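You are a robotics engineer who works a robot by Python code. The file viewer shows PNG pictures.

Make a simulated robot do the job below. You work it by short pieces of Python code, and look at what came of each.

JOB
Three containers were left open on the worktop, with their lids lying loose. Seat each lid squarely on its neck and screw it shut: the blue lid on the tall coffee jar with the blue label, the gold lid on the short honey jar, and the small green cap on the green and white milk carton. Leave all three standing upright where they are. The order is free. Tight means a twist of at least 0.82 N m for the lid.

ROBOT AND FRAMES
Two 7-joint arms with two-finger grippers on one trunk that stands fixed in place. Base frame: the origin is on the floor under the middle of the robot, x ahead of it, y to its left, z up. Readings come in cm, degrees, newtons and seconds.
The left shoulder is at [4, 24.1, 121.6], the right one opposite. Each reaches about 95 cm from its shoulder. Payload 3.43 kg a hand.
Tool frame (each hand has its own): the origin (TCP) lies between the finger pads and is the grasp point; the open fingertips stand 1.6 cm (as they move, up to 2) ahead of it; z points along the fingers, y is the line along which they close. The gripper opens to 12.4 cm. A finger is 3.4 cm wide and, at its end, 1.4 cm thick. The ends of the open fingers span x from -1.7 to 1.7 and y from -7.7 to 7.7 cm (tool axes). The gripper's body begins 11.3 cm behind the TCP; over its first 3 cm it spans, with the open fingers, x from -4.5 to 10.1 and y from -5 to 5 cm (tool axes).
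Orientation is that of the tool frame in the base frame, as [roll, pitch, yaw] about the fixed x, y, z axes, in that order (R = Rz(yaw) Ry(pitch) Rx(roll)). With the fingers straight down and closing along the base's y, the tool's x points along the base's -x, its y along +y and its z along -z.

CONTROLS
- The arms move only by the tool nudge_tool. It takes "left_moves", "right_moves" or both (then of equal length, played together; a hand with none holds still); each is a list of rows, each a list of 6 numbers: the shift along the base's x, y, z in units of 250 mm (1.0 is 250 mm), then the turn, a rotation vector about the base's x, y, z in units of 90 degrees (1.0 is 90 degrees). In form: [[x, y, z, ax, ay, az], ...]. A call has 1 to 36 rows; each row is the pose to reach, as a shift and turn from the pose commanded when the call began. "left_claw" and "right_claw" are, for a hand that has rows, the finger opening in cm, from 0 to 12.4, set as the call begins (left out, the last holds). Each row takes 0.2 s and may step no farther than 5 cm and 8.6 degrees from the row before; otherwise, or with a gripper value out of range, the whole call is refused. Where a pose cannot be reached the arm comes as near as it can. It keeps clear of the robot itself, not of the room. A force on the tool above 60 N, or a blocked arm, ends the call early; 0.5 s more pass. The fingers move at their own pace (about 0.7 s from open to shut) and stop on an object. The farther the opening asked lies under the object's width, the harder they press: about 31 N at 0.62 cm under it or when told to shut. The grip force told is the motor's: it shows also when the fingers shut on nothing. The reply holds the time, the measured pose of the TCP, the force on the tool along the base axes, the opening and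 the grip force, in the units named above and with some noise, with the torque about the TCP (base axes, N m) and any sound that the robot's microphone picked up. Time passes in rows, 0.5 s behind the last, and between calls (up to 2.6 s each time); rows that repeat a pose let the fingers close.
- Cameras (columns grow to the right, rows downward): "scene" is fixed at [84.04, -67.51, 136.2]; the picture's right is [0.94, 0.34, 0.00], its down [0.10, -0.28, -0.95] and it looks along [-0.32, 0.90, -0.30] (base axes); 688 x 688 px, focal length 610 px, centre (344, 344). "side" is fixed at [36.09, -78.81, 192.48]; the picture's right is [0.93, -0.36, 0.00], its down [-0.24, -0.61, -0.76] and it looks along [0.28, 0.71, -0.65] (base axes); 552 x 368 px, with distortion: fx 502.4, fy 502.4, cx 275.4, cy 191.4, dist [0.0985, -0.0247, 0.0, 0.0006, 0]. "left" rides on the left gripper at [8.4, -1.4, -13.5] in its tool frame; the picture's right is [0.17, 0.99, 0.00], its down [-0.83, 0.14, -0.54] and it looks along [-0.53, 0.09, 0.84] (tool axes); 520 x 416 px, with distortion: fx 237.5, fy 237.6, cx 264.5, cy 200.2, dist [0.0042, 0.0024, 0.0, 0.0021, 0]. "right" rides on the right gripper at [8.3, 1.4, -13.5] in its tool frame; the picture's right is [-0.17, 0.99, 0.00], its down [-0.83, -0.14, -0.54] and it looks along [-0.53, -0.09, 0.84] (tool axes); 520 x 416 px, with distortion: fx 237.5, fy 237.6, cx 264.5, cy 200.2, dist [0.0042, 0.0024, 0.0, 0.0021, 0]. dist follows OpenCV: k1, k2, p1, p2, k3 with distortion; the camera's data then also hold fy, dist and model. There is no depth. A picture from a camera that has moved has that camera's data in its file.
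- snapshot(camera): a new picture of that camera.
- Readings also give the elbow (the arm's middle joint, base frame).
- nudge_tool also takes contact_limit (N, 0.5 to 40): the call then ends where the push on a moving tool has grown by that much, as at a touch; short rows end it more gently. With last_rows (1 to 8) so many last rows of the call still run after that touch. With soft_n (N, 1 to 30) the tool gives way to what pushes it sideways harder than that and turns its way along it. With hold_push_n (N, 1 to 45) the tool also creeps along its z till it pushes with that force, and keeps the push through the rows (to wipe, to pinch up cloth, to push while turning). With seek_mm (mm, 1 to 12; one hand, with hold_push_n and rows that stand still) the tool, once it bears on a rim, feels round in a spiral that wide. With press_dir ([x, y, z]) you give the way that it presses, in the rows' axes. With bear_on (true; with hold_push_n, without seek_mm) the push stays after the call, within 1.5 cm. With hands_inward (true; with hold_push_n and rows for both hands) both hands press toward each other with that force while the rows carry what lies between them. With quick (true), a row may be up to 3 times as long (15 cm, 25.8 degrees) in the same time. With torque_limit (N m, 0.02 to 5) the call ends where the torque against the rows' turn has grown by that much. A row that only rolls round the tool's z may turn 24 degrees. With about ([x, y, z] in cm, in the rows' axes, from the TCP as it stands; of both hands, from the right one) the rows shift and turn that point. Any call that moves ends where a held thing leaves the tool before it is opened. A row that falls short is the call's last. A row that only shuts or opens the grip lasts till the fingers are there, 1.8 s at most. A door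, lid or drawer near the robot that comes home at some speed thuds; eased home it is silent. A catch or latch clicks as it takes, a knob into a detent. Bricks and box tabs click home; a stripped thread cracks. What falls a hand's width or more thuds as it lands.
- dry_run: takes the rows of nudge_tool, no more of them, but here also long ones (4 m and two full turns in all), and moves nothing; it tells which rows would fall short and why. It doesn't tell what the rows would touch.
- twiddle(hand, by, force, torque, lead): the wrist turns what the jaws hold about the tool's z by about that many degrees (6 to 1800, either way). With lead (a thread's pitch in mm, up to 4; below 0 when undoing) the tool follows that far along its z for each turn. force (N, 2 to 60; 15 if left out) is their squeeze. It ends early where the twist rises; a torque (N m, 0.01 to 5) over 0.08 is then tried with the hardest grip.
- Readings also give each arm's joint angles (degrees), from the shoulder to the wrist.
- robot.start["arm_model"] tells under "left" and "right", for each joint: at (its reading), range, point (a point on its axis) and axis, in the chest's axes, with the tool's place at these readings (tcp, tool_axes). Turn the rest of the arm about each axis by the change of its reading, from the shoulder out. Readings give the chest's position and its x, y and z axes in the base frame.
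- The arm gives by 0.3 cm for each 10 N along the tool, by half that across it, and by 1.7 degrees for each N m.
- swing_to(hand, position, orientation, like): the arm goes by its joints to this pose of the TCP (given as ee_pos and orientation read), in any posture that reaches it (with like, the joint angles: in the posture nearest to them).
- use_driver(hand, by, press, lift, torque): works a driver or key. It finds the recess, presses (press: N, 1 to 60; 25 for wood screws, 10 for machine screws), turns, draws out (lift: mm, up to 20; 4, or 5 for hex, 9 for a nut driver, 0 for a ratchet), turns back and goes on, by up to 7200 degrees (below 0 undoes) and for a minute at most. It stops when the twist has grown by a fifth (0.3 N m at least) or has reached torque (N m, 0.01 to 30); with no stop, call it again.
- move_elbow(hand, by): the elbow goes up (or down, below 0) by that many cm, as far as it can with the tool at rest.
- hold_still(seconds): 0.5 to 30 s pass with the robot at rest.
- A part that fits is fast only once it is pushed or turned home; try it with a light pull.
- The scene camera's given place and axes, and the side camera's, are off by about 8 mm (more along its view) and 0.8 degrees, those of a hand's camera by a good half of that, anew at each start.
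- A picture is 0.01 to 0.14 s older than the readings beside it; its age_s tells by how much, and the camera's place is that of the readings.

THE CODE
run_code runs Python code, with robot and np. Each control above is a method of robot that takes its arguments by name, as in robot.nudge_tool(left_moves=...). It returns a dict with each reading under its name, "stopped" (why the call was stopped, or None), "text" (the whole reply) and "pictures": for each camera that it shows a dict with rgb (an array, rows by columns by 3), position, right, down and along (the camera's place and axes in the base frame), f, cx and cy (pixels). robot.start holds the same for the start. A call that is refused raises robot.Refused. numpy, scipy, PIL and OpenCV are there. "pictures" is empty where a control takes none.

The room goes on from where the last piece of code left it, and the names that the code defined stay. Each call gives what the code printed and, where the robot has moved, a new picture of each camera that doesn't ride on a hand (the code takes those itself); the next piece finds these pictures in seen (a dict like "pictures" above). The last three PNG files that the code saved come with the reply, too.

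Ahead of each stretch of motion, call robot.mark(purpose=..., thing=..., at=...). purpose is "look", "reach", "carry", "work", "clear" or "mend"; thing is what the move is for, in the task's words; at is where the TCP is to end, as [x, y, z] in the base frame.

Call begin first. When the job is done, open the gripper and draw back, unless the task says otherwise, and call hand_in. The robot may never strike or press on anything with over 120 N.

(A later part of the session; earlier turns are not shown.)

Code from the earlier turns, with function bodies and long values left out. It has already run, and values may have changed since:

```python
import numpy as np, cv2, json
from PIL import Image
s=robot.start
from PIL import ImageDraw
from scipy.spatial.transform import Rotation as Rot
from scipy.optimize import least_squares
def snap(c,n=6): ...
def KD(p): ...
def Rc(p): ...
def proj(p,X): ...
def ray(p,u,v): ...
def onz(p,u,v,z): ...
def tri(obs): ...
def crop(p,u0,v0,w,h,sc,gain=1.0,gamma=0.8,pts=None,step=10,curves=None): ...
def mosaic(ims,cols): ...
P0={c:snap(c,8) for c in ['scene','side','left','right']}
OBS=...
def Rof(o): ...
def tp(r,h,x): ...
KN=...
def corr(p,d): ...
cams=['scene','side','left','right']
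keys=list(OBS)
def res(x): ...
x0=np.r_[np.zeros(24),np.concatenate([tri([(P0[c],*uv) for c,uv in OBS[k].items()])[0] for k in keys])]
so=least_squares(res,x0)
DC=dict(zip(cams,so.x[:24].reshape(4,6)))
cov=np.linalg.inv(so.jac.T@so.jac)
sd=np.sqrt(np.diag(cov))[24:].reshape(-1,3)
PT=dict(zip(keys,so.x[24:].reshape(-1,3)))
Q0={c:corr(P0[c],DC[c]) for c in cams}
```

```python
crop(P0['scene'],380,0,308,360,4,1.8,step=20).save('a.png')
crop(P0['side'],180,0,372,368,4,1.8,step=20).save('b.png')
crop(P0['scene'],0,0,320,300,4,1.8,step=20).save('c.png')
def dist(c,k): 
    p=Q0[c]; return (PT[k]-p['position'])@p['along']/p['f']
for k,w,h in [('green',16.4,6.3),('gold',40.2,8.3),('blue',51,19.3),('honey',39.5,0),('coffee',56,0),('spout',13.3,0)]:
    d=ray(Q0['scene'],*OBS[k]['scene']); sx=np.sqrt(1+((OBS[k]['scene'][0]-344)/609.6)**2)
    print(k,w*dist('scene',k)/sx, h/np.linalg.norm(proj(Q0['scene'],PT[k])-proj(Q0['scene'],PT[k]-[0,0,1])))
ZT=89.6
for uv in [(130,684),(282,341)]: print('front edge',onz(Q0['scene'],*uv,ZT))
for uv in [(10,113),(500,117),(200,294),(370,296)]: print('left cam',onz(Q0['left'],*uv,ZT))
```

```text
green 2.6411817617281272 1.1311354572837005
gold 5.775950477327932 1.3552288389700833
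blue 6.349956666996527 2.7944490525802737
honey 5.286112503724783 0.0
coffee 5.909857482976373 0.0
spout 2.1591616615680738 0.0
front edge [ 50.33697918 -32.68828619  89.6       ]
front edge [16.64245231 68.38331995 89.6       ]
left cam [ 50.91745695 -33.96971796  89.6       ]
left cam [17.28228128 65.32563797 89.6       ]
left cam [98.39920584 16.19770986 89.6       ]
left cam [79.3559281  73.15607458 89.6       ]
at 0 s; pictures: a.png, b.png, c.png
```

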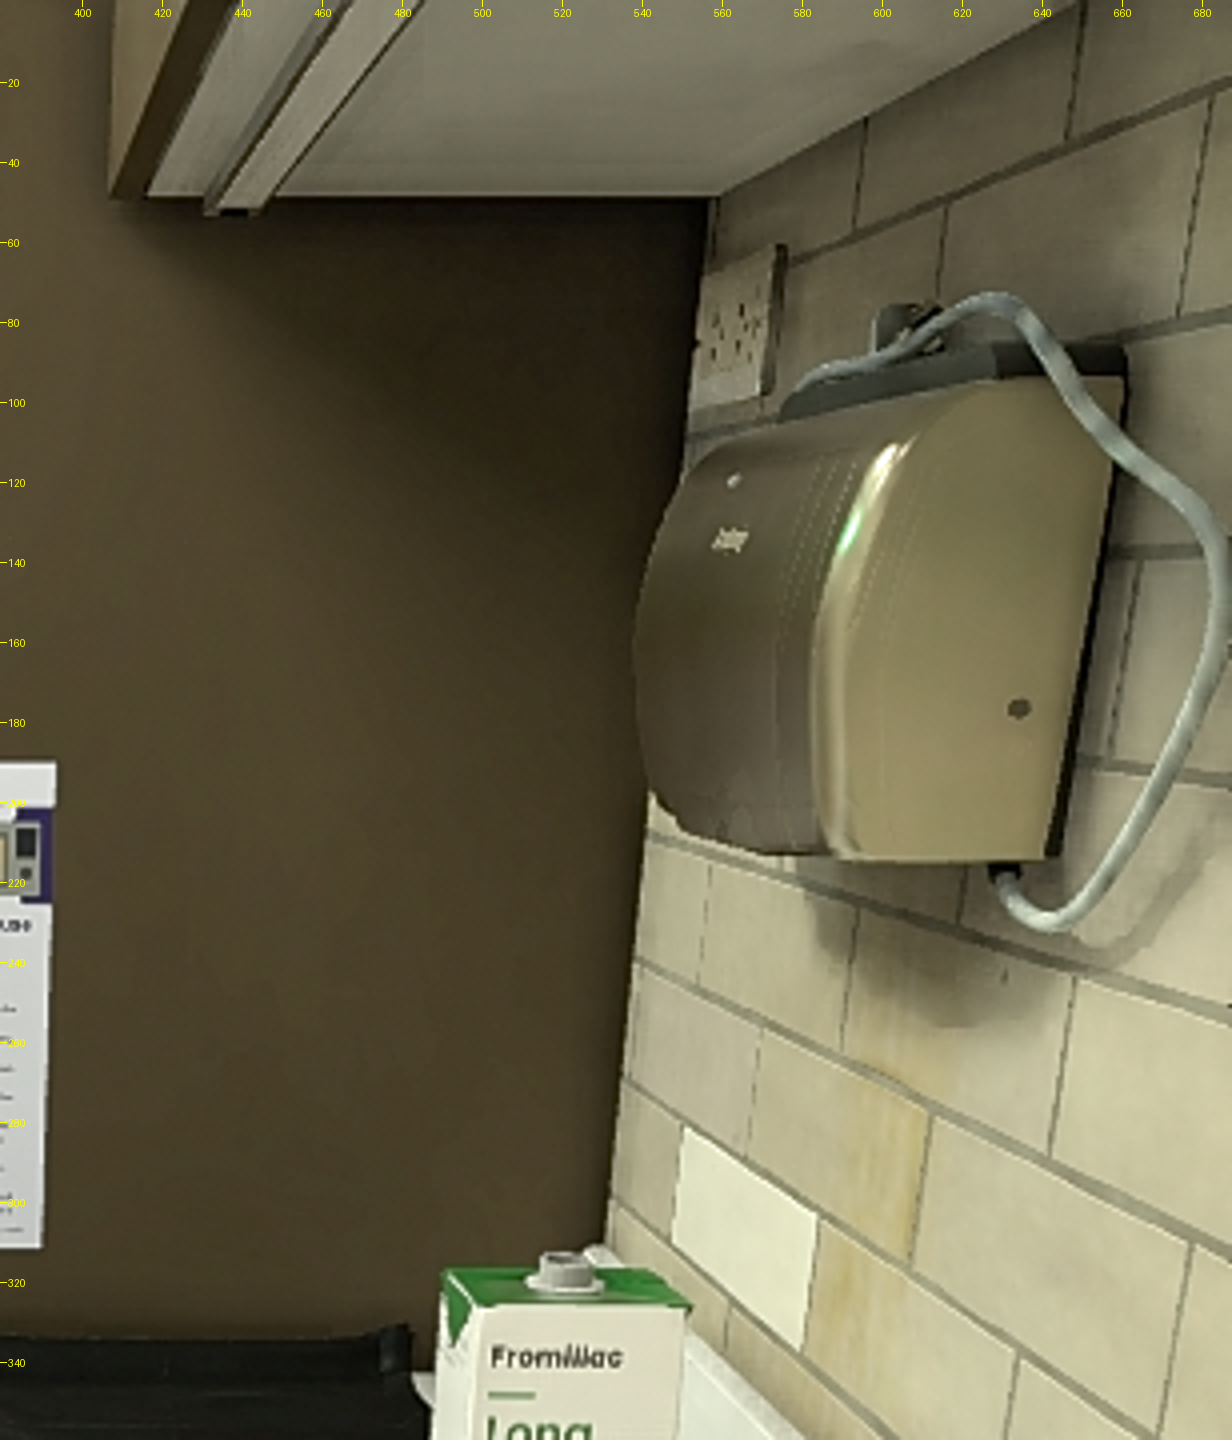

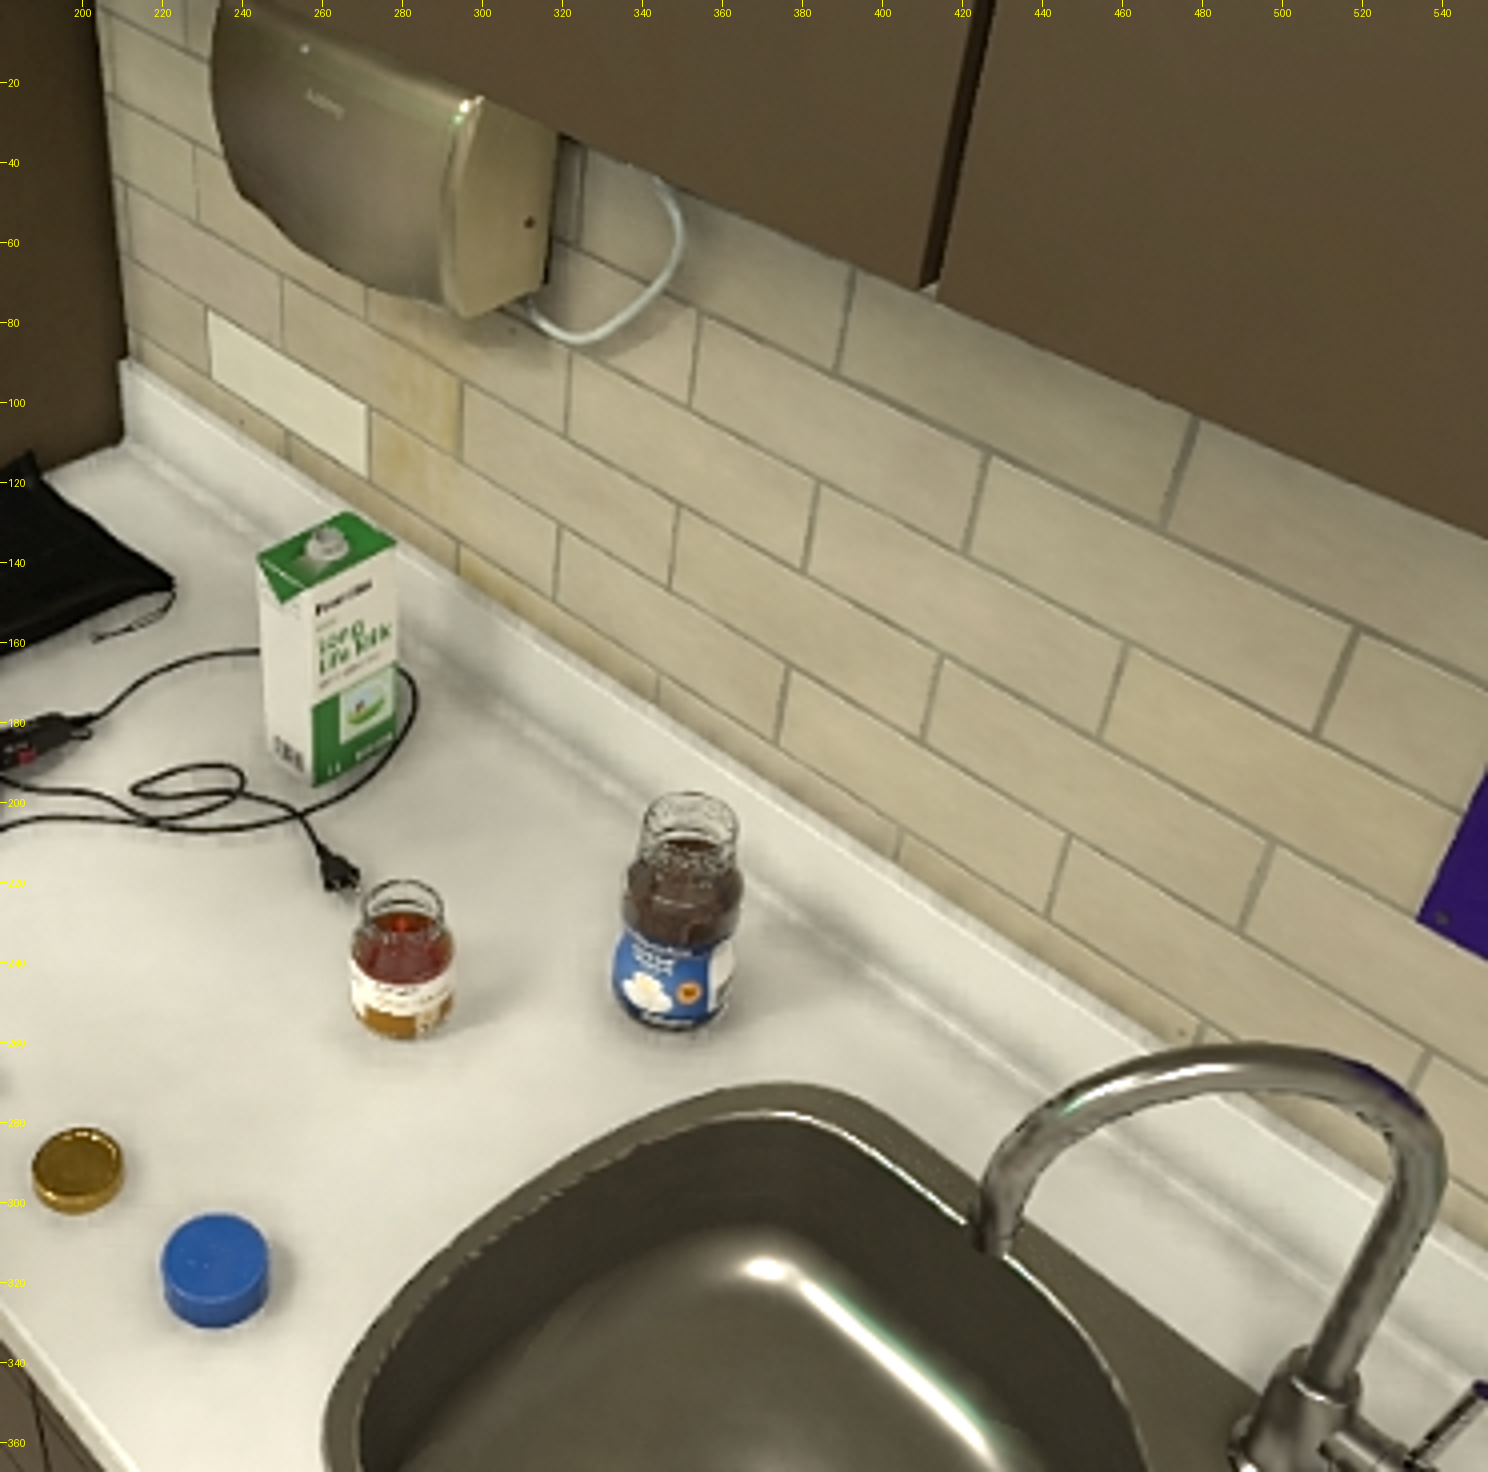

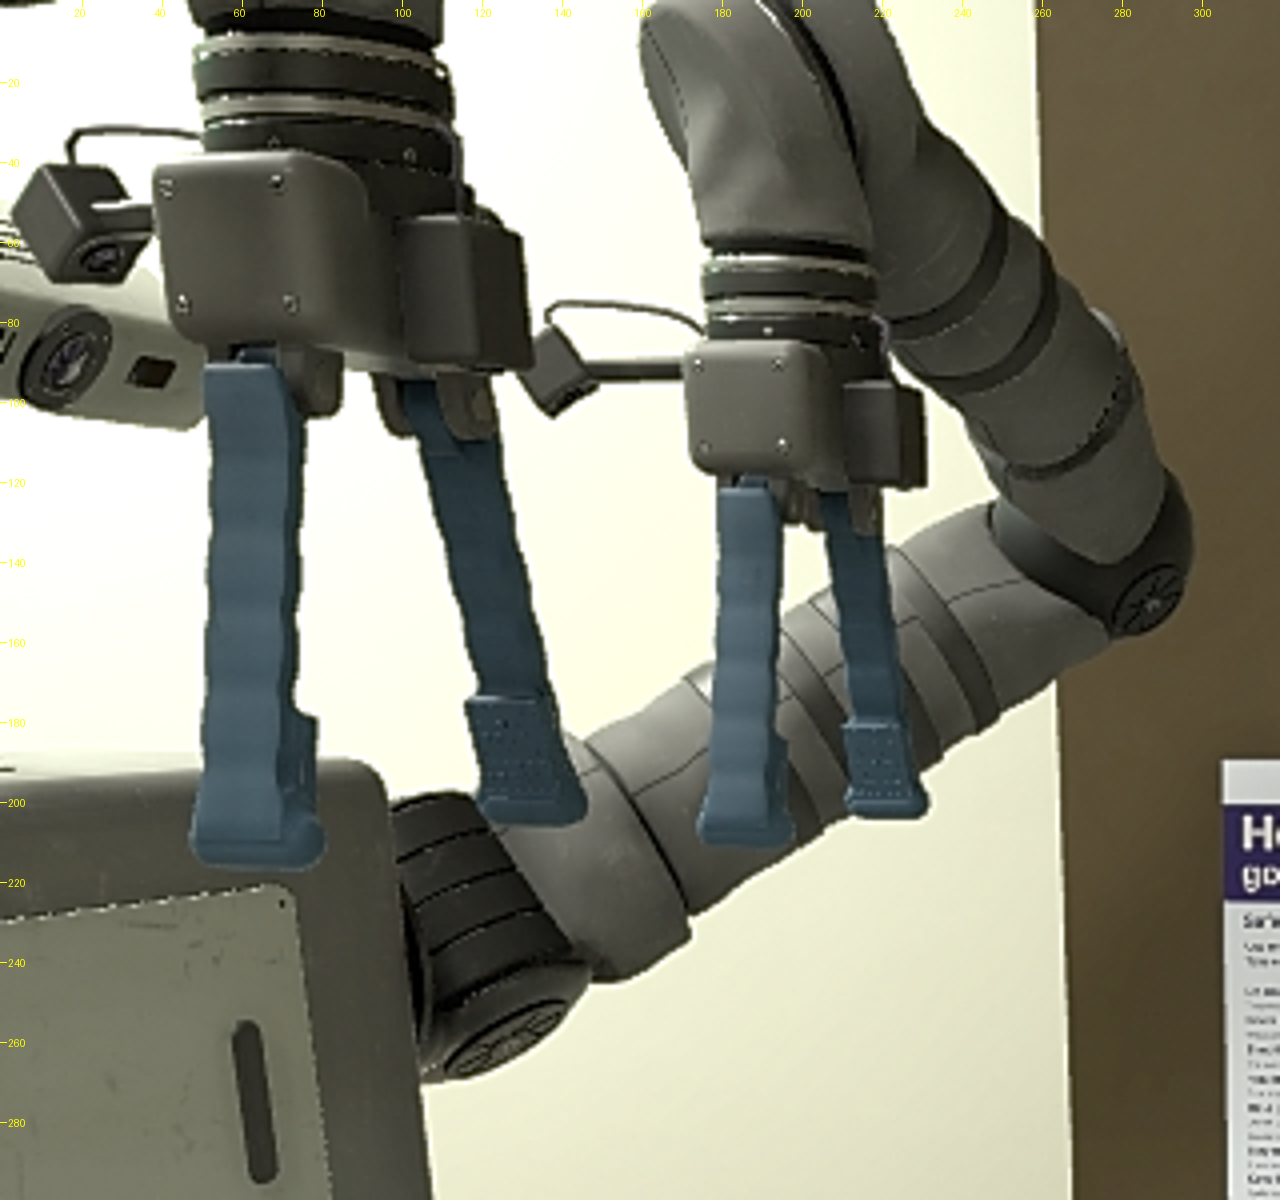

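```python
ang=np.radians(18.6); NW=np.array([np.cos(ang),np.sin(ang),0]); TW=np.array([-np.sin(ang),np.cos(ang),0])
def wc(X): return np.round([X@NW,X@TW,X[2]],1)
for n,a,b in [('screw',(634.3,176.5),(312,55)),('led',(563,119.8),(255.7,11.7)),('tile TR',(583.7,303),(271.3,101)),('tile BL',(547.5,310.3),(232.3,93)),('dryer bottom front',(590,214),(295,78.5)),('dryer bottom back',(644,213.5),(316.3,70.5)),('logo',(561.5,134),(261,25.5)),('tap',(583,613),(428,311))]:
    X,e=tri([(Q0['scene'],*a),(Q0['side'],*b)]); print(n,X.round(1),wc(X),e)
for k in PT: print(k,wc(PT[k]))
# cabinet bottom front edge: line along TW
def res2(x):
    out=[]
    for c,uv in [('scene',(407,49)),('side',(414,74)),('side',(551,134)),('side',(300,23))]:
        p=Q0[c];d=ray(p,*uv);n=np.cross(d,TW);n/=np.linalg.norm(n)
        out.append((NW*x[0]+[0,0,x[1]]-p['position'])@n)
    return out
so2=least_squares(res2,[70,150]);print('cab',so2.x,so2.fun)
def onplane(p,u,v,n,dv):
    d=ray(p,u,v);return p['position']+d*(dv-p['position']@n)/(d@n)
print(wc(onplane(Q0['scene'],558,49,NW,100.5)))
for uv in [(583,170),(585,150),(595,125),(605,108),(625,95),(660,86)]: print(wc(onplane(Q0['scene'],*uv,TW,12)))
AM=s['arm_model']; CH=np.array([0,0,121.6])
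def fk(h,q,full=False):
    m=AM[h];R=np.eye(3);t=np.zeros(3);pts=[]
    for i in range(7):
        p=np.array(m['point'][i]);a=np.array(m['axis'][i]);a=a/np.linalg.norm(a)
        pts.append(R@p+t+CH)
        Ri=cv2.Rodrigues(a*np.radians(q[i]-m['at'][i]))[0]
        t=R@(p-Ri@p)+t;R=R@Ri
    X=R@np.array(m['tcp'])+t+CH;Rt=R@np.array(m['tool_axes']).T
    return (X,Rt,np.array(pts)) if full else (X,Rt)
for h in ['left','right']:
    X,R,pts=fk(h,s[h+'_joint angles'],True);print(X,np.linalg.norm(np.diff(np.vstack([pts,X]),axis=0),axis=1), np.linalg.norm(pts[3]-pts[1]),np.linalg.norm(pts[5]-pts[3]))
    X,R,pts=fk(h,[0,0,0,2,0,0,0],True);print(pts.round(1),X.round(1),R.round(2))
```

```text
screw [ 91.6  35.3 132.7] [ 98.    4.2 132.7] [array([-0.4,  0.2]), array([ 0.2, -0.1])]
led [ 80.4  47.9 141.3] [ 91.5  19.8 141.3] [array([-0.5,  0.4]), array([ 0.3, -0.3])]
tile TR [ 87.4  55.1 108.8] [100.4  24.4 108.8] [array([ 0., -0.]), array([-0.,  0.])]
tile BL [ 80.6  76.7 101.6] [100.8  47.  101.6] [array([ 0.3, -0.2]), array([-0.1,  0.2])]
dryer bottom front [ 86.2  34.2 127.3] [ 92.6   4.9 127.3] [array([ 0.6, -0.4]), array([-0.3,  0.3])]
dryer bottom back [ 93.7  36.3 127.3] [100.4   4.6 127.3] [array([-0.4,  0.3]), array([ 0.2, -0.2])]
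logo [ 80.5  44.3 139. ] [ 90.4  16.3 139. ] [array([-0.5,  0.4]), array([ 0.2, -0.3])]
tap [ 87.  -32.9 108.9] [ 71.9 -58.9 108.9] [array([-0.7,  0.6]), array([ 0.1, -0.2])]
green [45.  -1.4 90.8]
gold [ 45.9 -12.4  91.1]
blue [ 47.9 -24.4  92.2]
honey [ 71.2 -14.5  99.2]
coffee [ 86.2 -25.6 105.9]
spout [ 85.   10.4 110. ]
A [ 80.7   7.4 108.9]
B [ 80.4  13.  108.9]
C [ 89.3  13.4 108.9]
D [ 89.6   7.7 108.8]
E [80.9  7.5 89.7]
flap [ 80.5  10.3 106.1]
cross [77.9  5.5 90.1]
cab [ 67.48360923 158.04997548] [ 4.13432836e-05 -4.18988253e-02  1.16527729e-02  3.02516678e-02]
[100.5  58.1 157.8]
[ 93.2  12.  133.5]
[ 93.1  12.  136.5]
[ 94.2  12.  140.2]
[ 95.4  12.  142.7]
[ 98.2  12.  144.6]
[103.4  12.  145.9]
[ 29.5701032   16.73955871 129.38257148] [ 7.29       10.99476694 25.82393657 11.10194127 22.62171744  5.50000909
 19.00004474] 36.76176002405206 33.41984155857531
[[  4.   16.8 121.6]
 [  4.   24.1 121.6]
 [  4.   24.1 110.6]
 [  7.1  24.1  85. ]
 [  4.4  24.1  74.2]
 [  5.2  24.1  51.6]
 [  5.3  24.1  46.1]] [ 6.  24.1 27.1] [[-1.    0.    0.03]
 [ 0.    1.   -0.  ]
 [-0.03 -0.   -1.  ]]
[ 32.7089309   -9.39341273 131.16164565] [ 7.29       10.98777958 25.82315627 11.10166204 22.6239718   5.50000909
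 19.00006842] 36.7552812076057 33.421849140943706
[[  4.  -16.8 121.6]
 [  4.  -24.1 121.6]
 [  4.  -24.1 110.6]
 [  7.1 -24.1  85. ]
 [  4.4 -24.1  74.2]
 [  5.2 -24.1  51.6]
 [  5.3 -24.1  46.1]] [  6.  -24.1  27.1] [[-1.    0.    0.03]
 [ 0.    1.   -0.  ]
 [-0.03 -0.   -1.  ]]
at 0 s; pictures: none, as the robot has not moved
```

```python
def Rdown(yaw):  # tool x heading = yaw (deg), z down
    a=np.radians(yaw);x=np.array([np.cos(a),np.sin(a),0]);z=np.array([0,0,-1.]);return np.column_stack([x,np.cross(z,x),z])
def Rside(yaw,pitch): # z heads to yaw, pitch below level, camera up
    a=np.radians(yaw);b=np.radians(pitch);f=np.array([np.cos(a),np.sin(a),0]);u=np.array([0,0,1.])
    z=f*np.cos(b)-u*np.sin(b);x=f*np.sin(b)+u*np.cos(b);return np.column_stack([x,np.cross(z,x),z])
CMD={h:(np.array(s[h+'_ee_pos'],float),Rof(s[h+'_orientation'])) for h in ['left','right']}
def rows(h,poses):
    p0,R0=CMD[h]
    return [list(map(float,np.r_[(p-p0)/25,Rot.from_matrix(R@R0.T).as_rotvec()/(np.pi/2)])) for p,R in poses]
for k in ['honey','coffee','spout']:
    r=robot.dry_run(left_moves=rows('left',[(PT[k]+[0,0,2],Rdown(180))])); print(k,r)
def circ(c,r,n=60): 
    a=np.linspace(0,2*np.pi,n,endpoint=False);return np.array(c)+r*np.c_[np.cos(a),np.sin(a),0*a]
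def sil(p,u,v,c): # radius and height of a silhouette point about a vertical axis through c
    d=ray(p,u,v);o=p['position'];t=((c[:2]-o[:2])@d[:2])/(d[:2]@d[:2]);X=o+t*d;return round(float(np.linalg.norm(X[:2]-c[:2])),2),round(float(X[2]),1)
print('coffee',[sil(Q0['scene'],*uv,PT['coffee']) for uv in [(577,424),(574.5,440),(572.5,449),(563,460),(560,478),(561,495),(559,505),(555,518),(553.3,533),(553.5,547)]])
print('honey',[sil(Q0['scene'],*uv,PT['honey']) for uv in [(436.3,436),(435,445),(429.3,455),(428.3,465),(427.5,490),(428.5,497),(480.5,465),(479,490),(476.3,438)]])
for uv in [(380,575),(450,576),(560,580),(300,585)]: print('sink',onz(Q0['scene'],*uv,ZT).round(1),wc(onz(Q0['scene'],*uv,ZT)))
for n,uv in [('plug',(265,218)),('cable',(130,221)),('cable',(180,207)),('cable',(230,207)),('dryer',(162,198))]: print(n,onz(Q0['side'],*uv,ZT+(4 if n=='dryer' else .5)).round(1))
```

```text
honey {'stopped': None, 'text': 'left hand would fall short: row 1 (row 1: joint 7 at its end (1 is at the shoulder); short by 5.4 cm and 1.0 degrees; another posture of the arm reaches the last pose)', 'left hand would fall short': 'row 1 (row 1: joint 7 at its end (1 is at the shoulder); short by 5.4 cm and 1.0 degrees; another posture of the arm reaches the last pose)', 'pictures': {}}
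coffee {'stopped': None, 'text': 'left hand would fall short: row 1 (row 1: joint 7 at its end (1 is at the shoulder); short by 28.7 cm and 4.0 degrees; no clear posture reaches the last pose from here)', 'left hand would fall short': 'row 1 (row 1: joint 7 at its end (1 is at the shoulder); short by 28.7 cm and 4.0 degrees; no clear posture reaches the last pose from here)', 'pictures': {}}
spout {'stopped': None, 'text': 'left hand would fall short: row 1 (row 1: joint 7 at its end (1 is at the shoulder); short by 27.9 cm and 5.0 degrees; no clear posture reaches the last pose from here; it does with the tool turned by [0.0, -30.0, 0.0] degrees about the base axes)', 'left hand would fall short': 'row 1 (row 1: joint 7 at its end (1 is at the shoulder); short by 27.9 cm and 5.0 degrees; no clear posture reaches the last pose from here; it does with the tool turned by [0.0, -30.0, 0.0] degrees about the base axes)', 'pictures': {}}
coffee [(3.02, 105.9), (3.07, 103.9), (3.16, 102.7), (4.06, 101.1), (4.15, 98.6), (3.8, 96.3), (3.89, 94.9), (4.16, 93.0), (4.14, 90.9), (3.92, 88.9)]
honey [(2.69, 99.1), (2.81, 97.7), (3.52, 96.1), (3.59, 94.6), (3.53, 90.6), (3.34, 89.5), (3.48, 95.4), (3.54, 91.5), (2.65, 99.3)]
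sink [ 67.3 -10.2  89.6] [ 60.5 -31.2  89.6]
sink [74.9 -7.6 89.6] [ 68.6 -31.1  89.6]
sink [86.8 -3.8 89.6] [ 81.  -31.3  89.6]
sink [ 59.4 -15.   89.6] [ 51.5 -33.2  89.6]
plug [72.7 22.6 90.1]
cable [35.5 35.9 90.1]
cable [50.4 36.6 90.1]
cable [64.5 31.  90.1]
dryer [45.9 38.5 93.6]
at 0 s; pictures: scene, side
```

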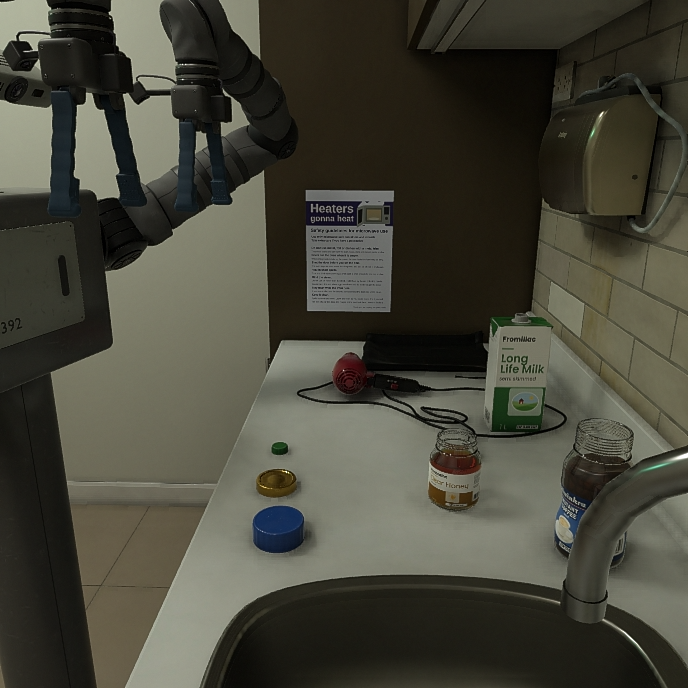

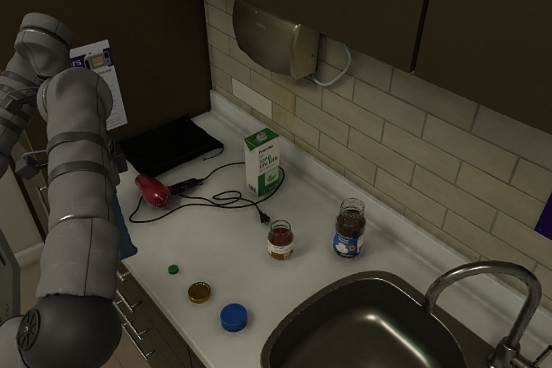

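```python
RNG=np.array(AM['left']['range'])
SH={'left':np.array([4,24.12,121.6]),'right':np.array([4,-24.12,121.6])}
def swivel(h,pts):
    S=SH[h];W=pts[5];E=pts[3];n=(W-S)/np.linalg.norm(W-S);dn=np.array([0,0,-1.]);dn=dn-n*(dn@n);dn/=np.linalg.norm(dn)
    o=np.cross(n,dn)*(1 if h=='left' else -1);e=E-S
    return np.degrees(np.arctan2(e@o,e@dn)) # 0 elbow down, 90 out, 180 up
def ik(h,p,R,q0,sw=None,wq=1e-3):
    def f(q):
        X,Rt,pts=fk(h,q,True)
        r=np.r_[X-p,30*Rot.from_matrix(Rt@R.T).as_rotvec(),wq*(q-q0)]
        if sw is not None: r=np.r_[r,0.02*((swivel(h,pts)-sw+180)%360-180)]
        return r
    q0=np.clip(np.array(q0,float),RNG[:,0]+.1,RNG[:,1]-.1)
    so=least_squares(f,q0,bounds=(RNG[:,0],RNG[:,1]),max_nfev=60)
    return so.x,np.linalg.norm(so.fun[:6])
for h in SH: print(h,swivel(h,fk(h,s[h+'_joint angles'],True)[2]))
def allik(h,p,R,sw):
    out=[]
    for q5 in [-100,0,100]:
      for q6 in [-70,70]:
        for q7 in [-90,90]:
            q,e=ik(h,p,R,[70,20,-sw,60,q5,q6,q7],sw,1e-5)
            if e<.1 and abs(swivel(h,fk(h,q,True)[2])-sw)<3 and not any(np.abs(q-o).max()<5 for o in out): out.append(q)
    return [list(map(int,o.round())) for o in out]
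A=np.array
tests=[('right','coffee grasp',A([89.8,3.2,98]),Rside(21,15)),('right','coffee work',A([62,-4,98]),Rside(21,15)),('right','honey grasp',A([72,8.9,93.5]),Rside(26,15)),
('left','blue pick',A([53.2,-7.8,92]),Rdown(180)),('left','blue work',A([62,-4,106]),Rdown(180)),('left','honey work',A([67,7,100]),Rdown(180)),
('left','milk grasp',A([77.2,36.9,101]),Rside(21,15)),('left','milk work',A([58,12,101]),Rside(0,15)),('right','green pick',A([43,13,91.7]),Rdown(180)),('right','green work',A([58,12,111]),Rdown(180))]
for h,n,p,R in tests:
    for sw in [30,70,110]: print(h,n,sw,allik(h,p,R,sw))
```

```text
left 88.93042055521202
right 104.59396847204975
right coffee grasp 30 [[61, -6, -37, 34, 19, -19, -160]]
right coffee grasp 70 [[70, 0, -75, 34, 12, -16, -115]]
right coffee grasp 110 [[81, -1, -113, 34, 0, -16, -63]]
right coffee work 30 [[21, 19, -37, 118, 14, -62, -133], [21, 19, -37, 118, 160, 62, 14]]
right coffee work 70 [[52, 37, -75, 118, 9, -67, -88], [52, 37, -75, 118, 152, 67, 55]]
right coffee work 110 [[91, 32, -122, 118, 10, -75, -45], [91, 32, -122, 118, 148, 75, 93]]
right honey grasp 30 [[36, 4, -46, 84, 5, -44, -134], [36, 4, -46, 84, 163, 44, 23]]
right honey grasp 70 [[59, 15, -81, 84, 2, -49, -89], [59, 15, -81, 84, 156, 49, 65]]
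right honey grasp 110 [[84, 11, -118, 84, 5, -55, -48], [84, 11, -118, 84, 155, 55, 102]]
left blue pick 30 []
left blue pick 70 [[74, 2, -76, 76, -151, 123, -152], [74, 2, -76, 76, 114, -123, 113]]
left blue pick 110 [[98, 1, -109, 76, -103, 87, -133], [98, 1, -109, 76, 128, -87, 98]]
left blue work 30 []
left blue work 70 [[89, -2, -69, 54, 126, -135, 104]]
left blue work 110 [[106, -1, -105, 54, -102, 106, -161], [106, -1, -105, 54, 145, -106, 86]]
left honey work 30 [[71, -2, -33, 53, 102, -158, 99], [71, -2, -33, 53, 145, 158, 142]]
left honey work 70 [[84, 8, -70, 53, 118, -127, 87]]
left honey work 110 [[101, 9, -109, 53, -102, 100, -169], [101, 9, -109, 53, 140, -100, 72]]
left milk grasp 30 [[34, 23, -19, 92, 2, -67, -118], [34, 23, -19, 92, 146, 67, 26]]
left milk grasp 70 [[54, 44, -60, 92, 15, -75, -82], [54, 44, -60, 92, 153, 75, 57]]
left milk grasp 110 [[92, 45, -117, 92, 27, -75, -48]]
left milk work 30 [[19, 20, -39, 129, 4, -90, -109], [19, 20, -39, 129, 131, 90, 18]]
left milk work 70 [[53, 39, -77, 129, 20, -106, -66], [53, 39, -77, 129, 133, 106, 47]]
left milk work 110 [[95, 33, -123, 129, 37, -112, -26], [95, 33, -123, 129, 144, 112, 81]]
right green pick 30 []
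right green pick 70 [[72, -2, -79, 89, -152, 125, -136], [72, -2, -79, 89, 116, -125, 132]]
right green pick 110 [[99, -4, -108, 89, -105, 85, -114], [99, -4, -108, 89, 124, -85, 115]]
right green work 30 []
right green work 70 [[94, -12, -66, 48, 131, -141, 113]]
right green work 110 [[109, -11, -100, 48, -104, 113, -160], [109, -11, -100, 48, 150, -113, 95]]
at 0 s; pictures: none, as the robot has not moved
```

```python
from scipy.interpolate import PchipInterpolator
ST=dict(s); LOG=[]
def upd(r,show=True):
    global ST
    if 'left_ee_pos' in r:
        ST=r; LOG.append({k:v for k,v in r.items() if k!='pictures'})
        for h in SH: CMD[h]=(np.array(r[h+'_ee_pos'],float),Rof(r[h+'_orientation']))
    if show: print('\n'.join(l for l in r['text'].split('\n') if not l.startswith('chest')))
    return r
def heading(R): return np.degrees(np.arctan2(R[1,0],R[0,0]))
def prof(n,ramp=.25):
    t=(np.arange(n)+.5)/n;v=np.minimum(1,np.minimum(t,1-t)/ramp);return np.cumsum(v)/v.sum()
def path(h,wps,n,roll=None,ramp=.25,ts=None):
    # wps: [(p,R)], roll: list of total base-z turn (deg, approx) at each waypoint for long rolls
    p0,R0=CMD[h];Pp=np.array([p0]+[w[0] for w in wps],float)
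    roll=[0]+list(roll if roll is not None else [0]*len(wps))
    rv=np.array([np.zeros(3)]+[Rot.from_matrix(Rot.from_euler('z',-a,degrees=True).as_matrix()@w[1]@R0.T).as_rotvec() for w,a in zip(wps,roll[1:])])
    if ts is None:
        d=np.linalg.norm(np.diff(Pp,axis=0),axis=1)+.3*np.abs(np.diff(roll))+.3*np.degrees(np.linalg.norm(np.diff(rv,axis=0),axis=1))+1e-4
        ts=np.r_[0,np.cumsum(d)/d.sum()]
    f=PchipInterpolator(ts,np.c_[Pp,rv,roll]);out=[]
    for u in prof(n,ramp):
        y=f(min(u,1));out.append((y[:3],Rot.from_euler('z',y[6],degrees=True).as_matrix()@Rot.from_rotvec(y[3:6]).as_matrix()@R0))
    return out
def steps(h,ps):
    q=[CMD[h]]+ps
    return round(max(np.linalg.norm(a[0]-b[0]) for a,b in zip(q,q[1:])),2),round(max(np.degrees(Rot.from_matrix(a[1]@b[1].T).magnitude()) for a,b in zip(q,q[1:])),2)
def mk(left,right):
    kw={}
    if left is not None: kw['left_moves']=rows('left',left)
    if right is not None: kw['right_moves']=rows('right',right)
    return kw
def dry(left=None,right=None):
    for h,p in [('left',left),('right',right)]:
        if p is not None: print(h,len(p),steps(h,p))
    print(robot.dry_run(**mk(left,right))['text'])
def go(left=None,right=None,show=True,**kw): return upd(robot.nudge_tool(**mk(left,right),**kw),show)
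def eul(R): return [float(a) for a in Rot.from_matrix(R).as_euler('xyz',degrees=True)]
def fl(p): return [round(float(a),2) for a in p]
def simswing(h,q1):
    q0=np.array(ST[h+'_joint angles'])
    for t in np.linspace(0,1,11):
        X,R,pts=fk(h,q0+(q1-q0)*t,True);print(round(t,1),X.round(1),'z',R[:,2].round(2),'x',R[:,0].round(2),'W',pts[5].round(0),'E',pts[3].round(0))
RC=Rside(22,12); GC=A([89.8,3.2,98.7])
pre=GC-RC[:,2]*17+[0,0,3]
q1,e=ik('right',pre,RC,[60,15,-75,90,5,-50,-90],75);print(pre,q1.round(),e);simswing('right',q1)
for hd in [60,90,110]:
    L=path('left',[(A([53.2,-7.8,100]),Rdown(hd))],35,roll=[hd+360-189.8],ramp=.1)+[(A([53.2,-7.8,92]),Rdown(hd))];dry(left=L)
```

```text
[ 74.38231473  -3.02914919 105.23449874] [ 67.  31. -77.  97.  15. -51. -95.] 7.818890423282439e-05
0.0 [ 32.7  -9.4 131.2] z [-0.  0. -1.] x [-0.99 -0.17  0.  ] W [ 33.  -9. 156.] E [ 27. -41. 145.]
0.1 [ 34.5  -4.2 128.9] z [-0.08  0.22 -0.97] x [-0.97 -0.24  0.03] W [ 37. -10. 153.] E [ 30. -41. 142.]
0.2 [ 35.7   1.4 127.9] z [-0.18  0.46 -0.87] x [-0.96 -0.26  0.07] W [ 40. -10. 149.] E [ 32. -41. 139.]
0.3 [ 37.2   6.6 128.6] z [-0.26  0.68 -0.68] x [-0.97 -0.22  0.14] W [ 43. -10. 145.] E [ 34. -41. 136.]
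0.4 [ 40.   10.8 130.4] z [-0.26  0.86 -0.44] x [-0.95 -0.16  0.25] W [ 46. -10. 141.] E [ 35. -41. 132.]
0.5 [ 44.8  13.2 132.2] z [-0.16  0.97 -0.18] x [-0.91 -0.07  0.41] W [ 49. -11. 137.] E [ 36. -41. 128.]
0.6 [ 51.5  13.6 132.7] z [0.04 1.   0.04] x [-0.8   0.01  0.6 ] W [ 50. -11. 132.] E [ 37. -40. 125.]
0.7 [ 59.3  11.9 130.4] z [0.31 0.94 0.16] x [-0.62  0.07  0.78] W [ 52. -11. 126.] E [ 37. -40. 121.]
0.8 [ 66.7   8.2 124.9] z [0.58 0.8  0.15] x [-0.37  0.1   0.92] W [ 53. -11. 121.] E [ 37. -40. 117.]
0.9 [ 72.2   3.  116.1] z [0.8  0.6  0.01] x [-0.09  0.1   0.99] W [ 53. -12. 116.] E [ 36. -40. 113.]
1.0 [ 74.4  -3.  105.2] z [ 0.91  0.37 -0.21] x [0.19 0.08 0.98] W [ 52. -12. 110.] E [ 35. -40. 109.]
left 36 (np.float64(8.0), np.float64(7.29))
left hand would fall short: row 27, 28, 29, 30, 31, 32, 33, 34, 35, 36 (row 27: joint 7 at its end (1 is at the shoulder); short by 0.5 cm and 126.0 degrees; another posture of the arm reaches the last pose)
left 36 (np.float64(8.0), np.float64(8.24))
left hand would fall short: row 24, 25, 26, 27, 28, 29, 30, 31, 32, 33, 34, 35, 36 (row 24: joint 7 at its end (1 is at the shoulder); short by 0.5 cm and 125.0 degrees; another posture of the arm reaches the last pose)
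left 36 (np.float64(8.0), np.float64(8.88))
left hand would fall short: row 22, 23, 24, 25, 26, 27, 28, 29, 30, 31, 32, 33, 34, 35, 36 (row 22: joint 7 at its end (1 is at the shoulder); short by 0.6 cm and 129.0 degrees; another posture of the arm reaches the last pose)
at 0 s; pictures: scene, side
```

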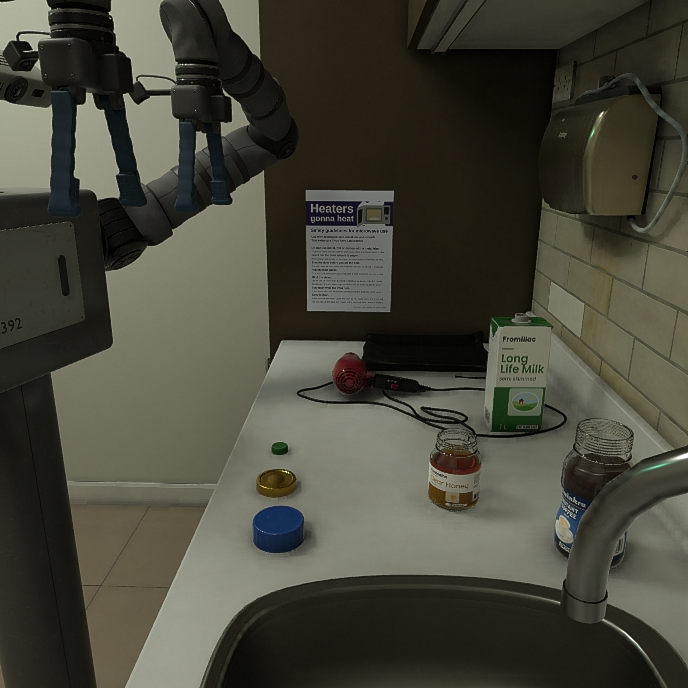

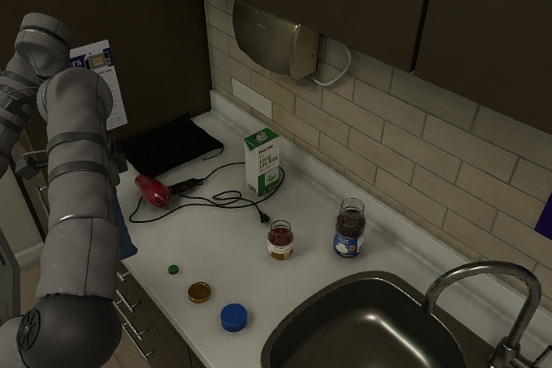

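```python
def rows(h,poses):
    p0,R0=CMD[h];out=[];prev=np.zeros(3)
    for p,R in poses:
        v=Rot.from_matrix(R@R0.T).as_rotvec();a=np.linalg.norm(v)
        if a>1e-9: v=min([v/a*(a+2*np.pi*k) for k in (-2,-1,0,1)],key=lambda w:np.linalg.norm(w-prev))
        prev=v;out.append(list(map(float,np.r_[(p-p0)/25,v/(np.pi/2)])))
    return out
for hd in [80,100]:
    L=path('left',[(A([53.2,-7.8,100]),Rdown(hd))],35,roll=[hd+360-189.8],ramp=.1)+[(A([53.2,-7.8,92]),Rdown(hd))];dry(left=L)
robot.mark(purpose='reach',thing='coffee jar',at=fl(GC))
try:
    r=upd(robot.swing_to(hand='right',position=fl(pre),orientation=eul(RC),like=fl(q1)))
    P1={c:snap(c) for c in ['right','scene','side']};S1=ST
    crop(P1['right'],0,0,520,416,2,1.3,step=20).save('a.png')
except robot.Refused as e: print('refused',e)
```

```text
left 36 (np.float64(8.0), np.float64(7.92))
every row is in reach
left 36 (np.float64(8.0), np.float64(8.56))
every row is in reach
time: 4.7
left_ee_pos: [29.52, 16.84, 129.35]
left_orientation: [-180.0, -0.1, -170.2]
left_contact_force: [-0.8, -0.2, 0.2]
left_wrist_torque: [0.01, -0.01, -0.03]
left_width: 12.39
left_grip_force: 0.1
left_joint angles: [126.5, 42.8, -71.7, 117.2, -100.9, 145.1, -139.6]
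left_elbow: [26.52, 46.92, 139.72]
right_ee_pos: [74.29, -3.01, 105.22]
right_orientation: [-179.4, -78.2, 21.3]
right_contact_force: [-0.2, -0.5, -0.1]
right_wrist_torque: [-0.01, 0.0, 0.03]
right_width: 12.4
right_grip_force: 0.1
right_joint angles: [67.0, 31.1, -76.7, 97.4, 15.0, -51.2, -94.0]
right_elbow: [34.47, -40.54, 109.29]
at 5 s; pictures: scene, side, a.png
```

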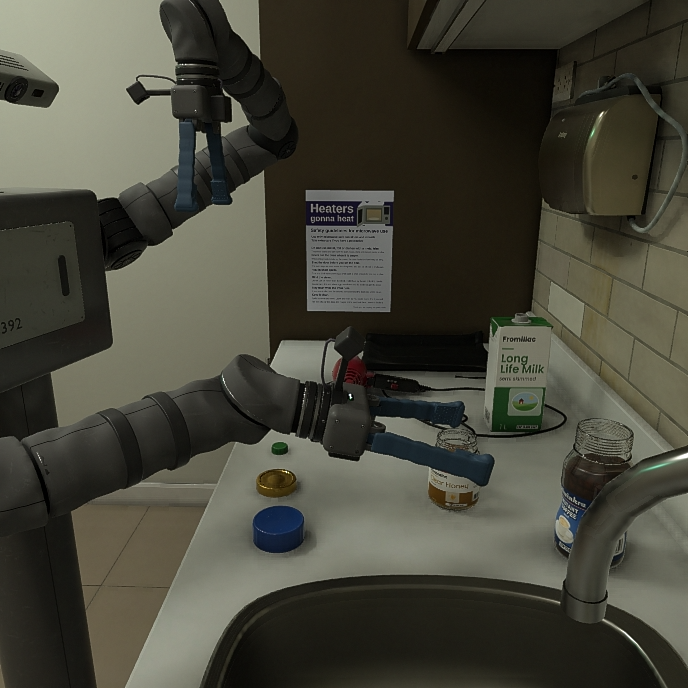

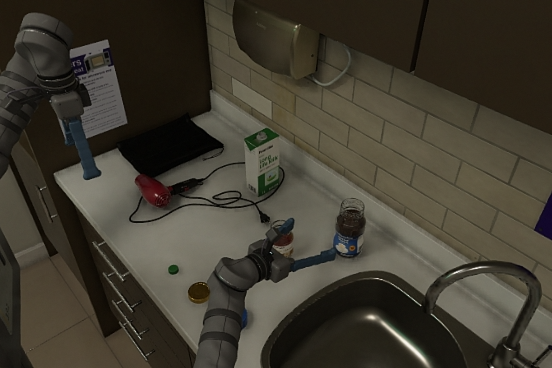

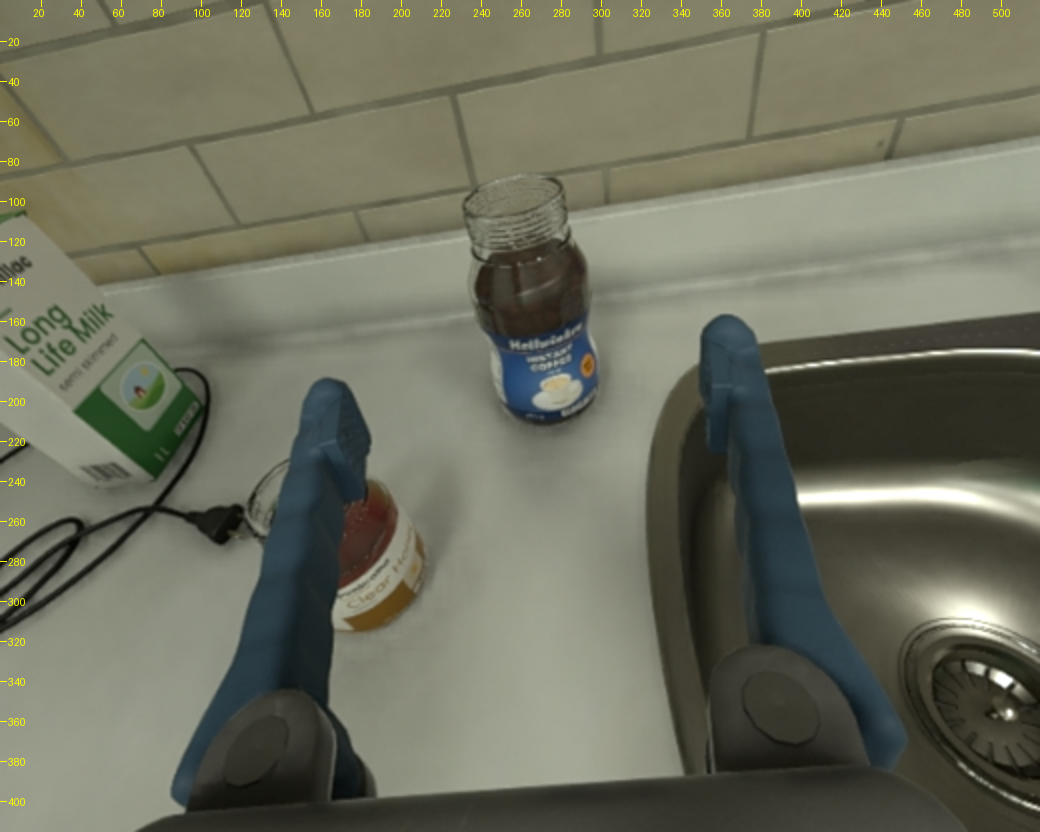

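```python
Q1={c:corr(P1[c],DC[c]) for c in P1}
c=PT['coffee']
pts=np.vstack([circ(c,3.0),circ([c[0],c[1],99.5],4.15),circ([c[0],c[1],92],4.15)])
tips=[tp(S1,'right',[x,y,.9]) for x in(-1,0,1) for y in (-6.95,6.95)]
mosaic([crop(P1['right'],215,75,100,145,7,1.3,pts=proj(Q1['right'],pts)),crop(P1['right'],20,180,100,145,7,1.3,pts=proj(Q1['right'],[PT['E'],PT['cross']]))],2).save('a.png')
mosaic([crop(P1['scene'],420,390,90,105,8,1.8,pts=proj(Q1['scene'],tips)),crop(P1['side'],260,200,90,105,8,1.8,pts=proj(Q1['side'],tips))],2).save('b.png')
mosaic([crop(P1['right'],130,175,70,90,10,1.8,pts=proj(Q1['right'],tips)),crop(P1['right'],330,145,70,90,10,1.8,pts=proj(Q1['right'],tips))],2).save('c.png')
```

```text
at 5 s; pictures: a.png, b.png, c.png
```

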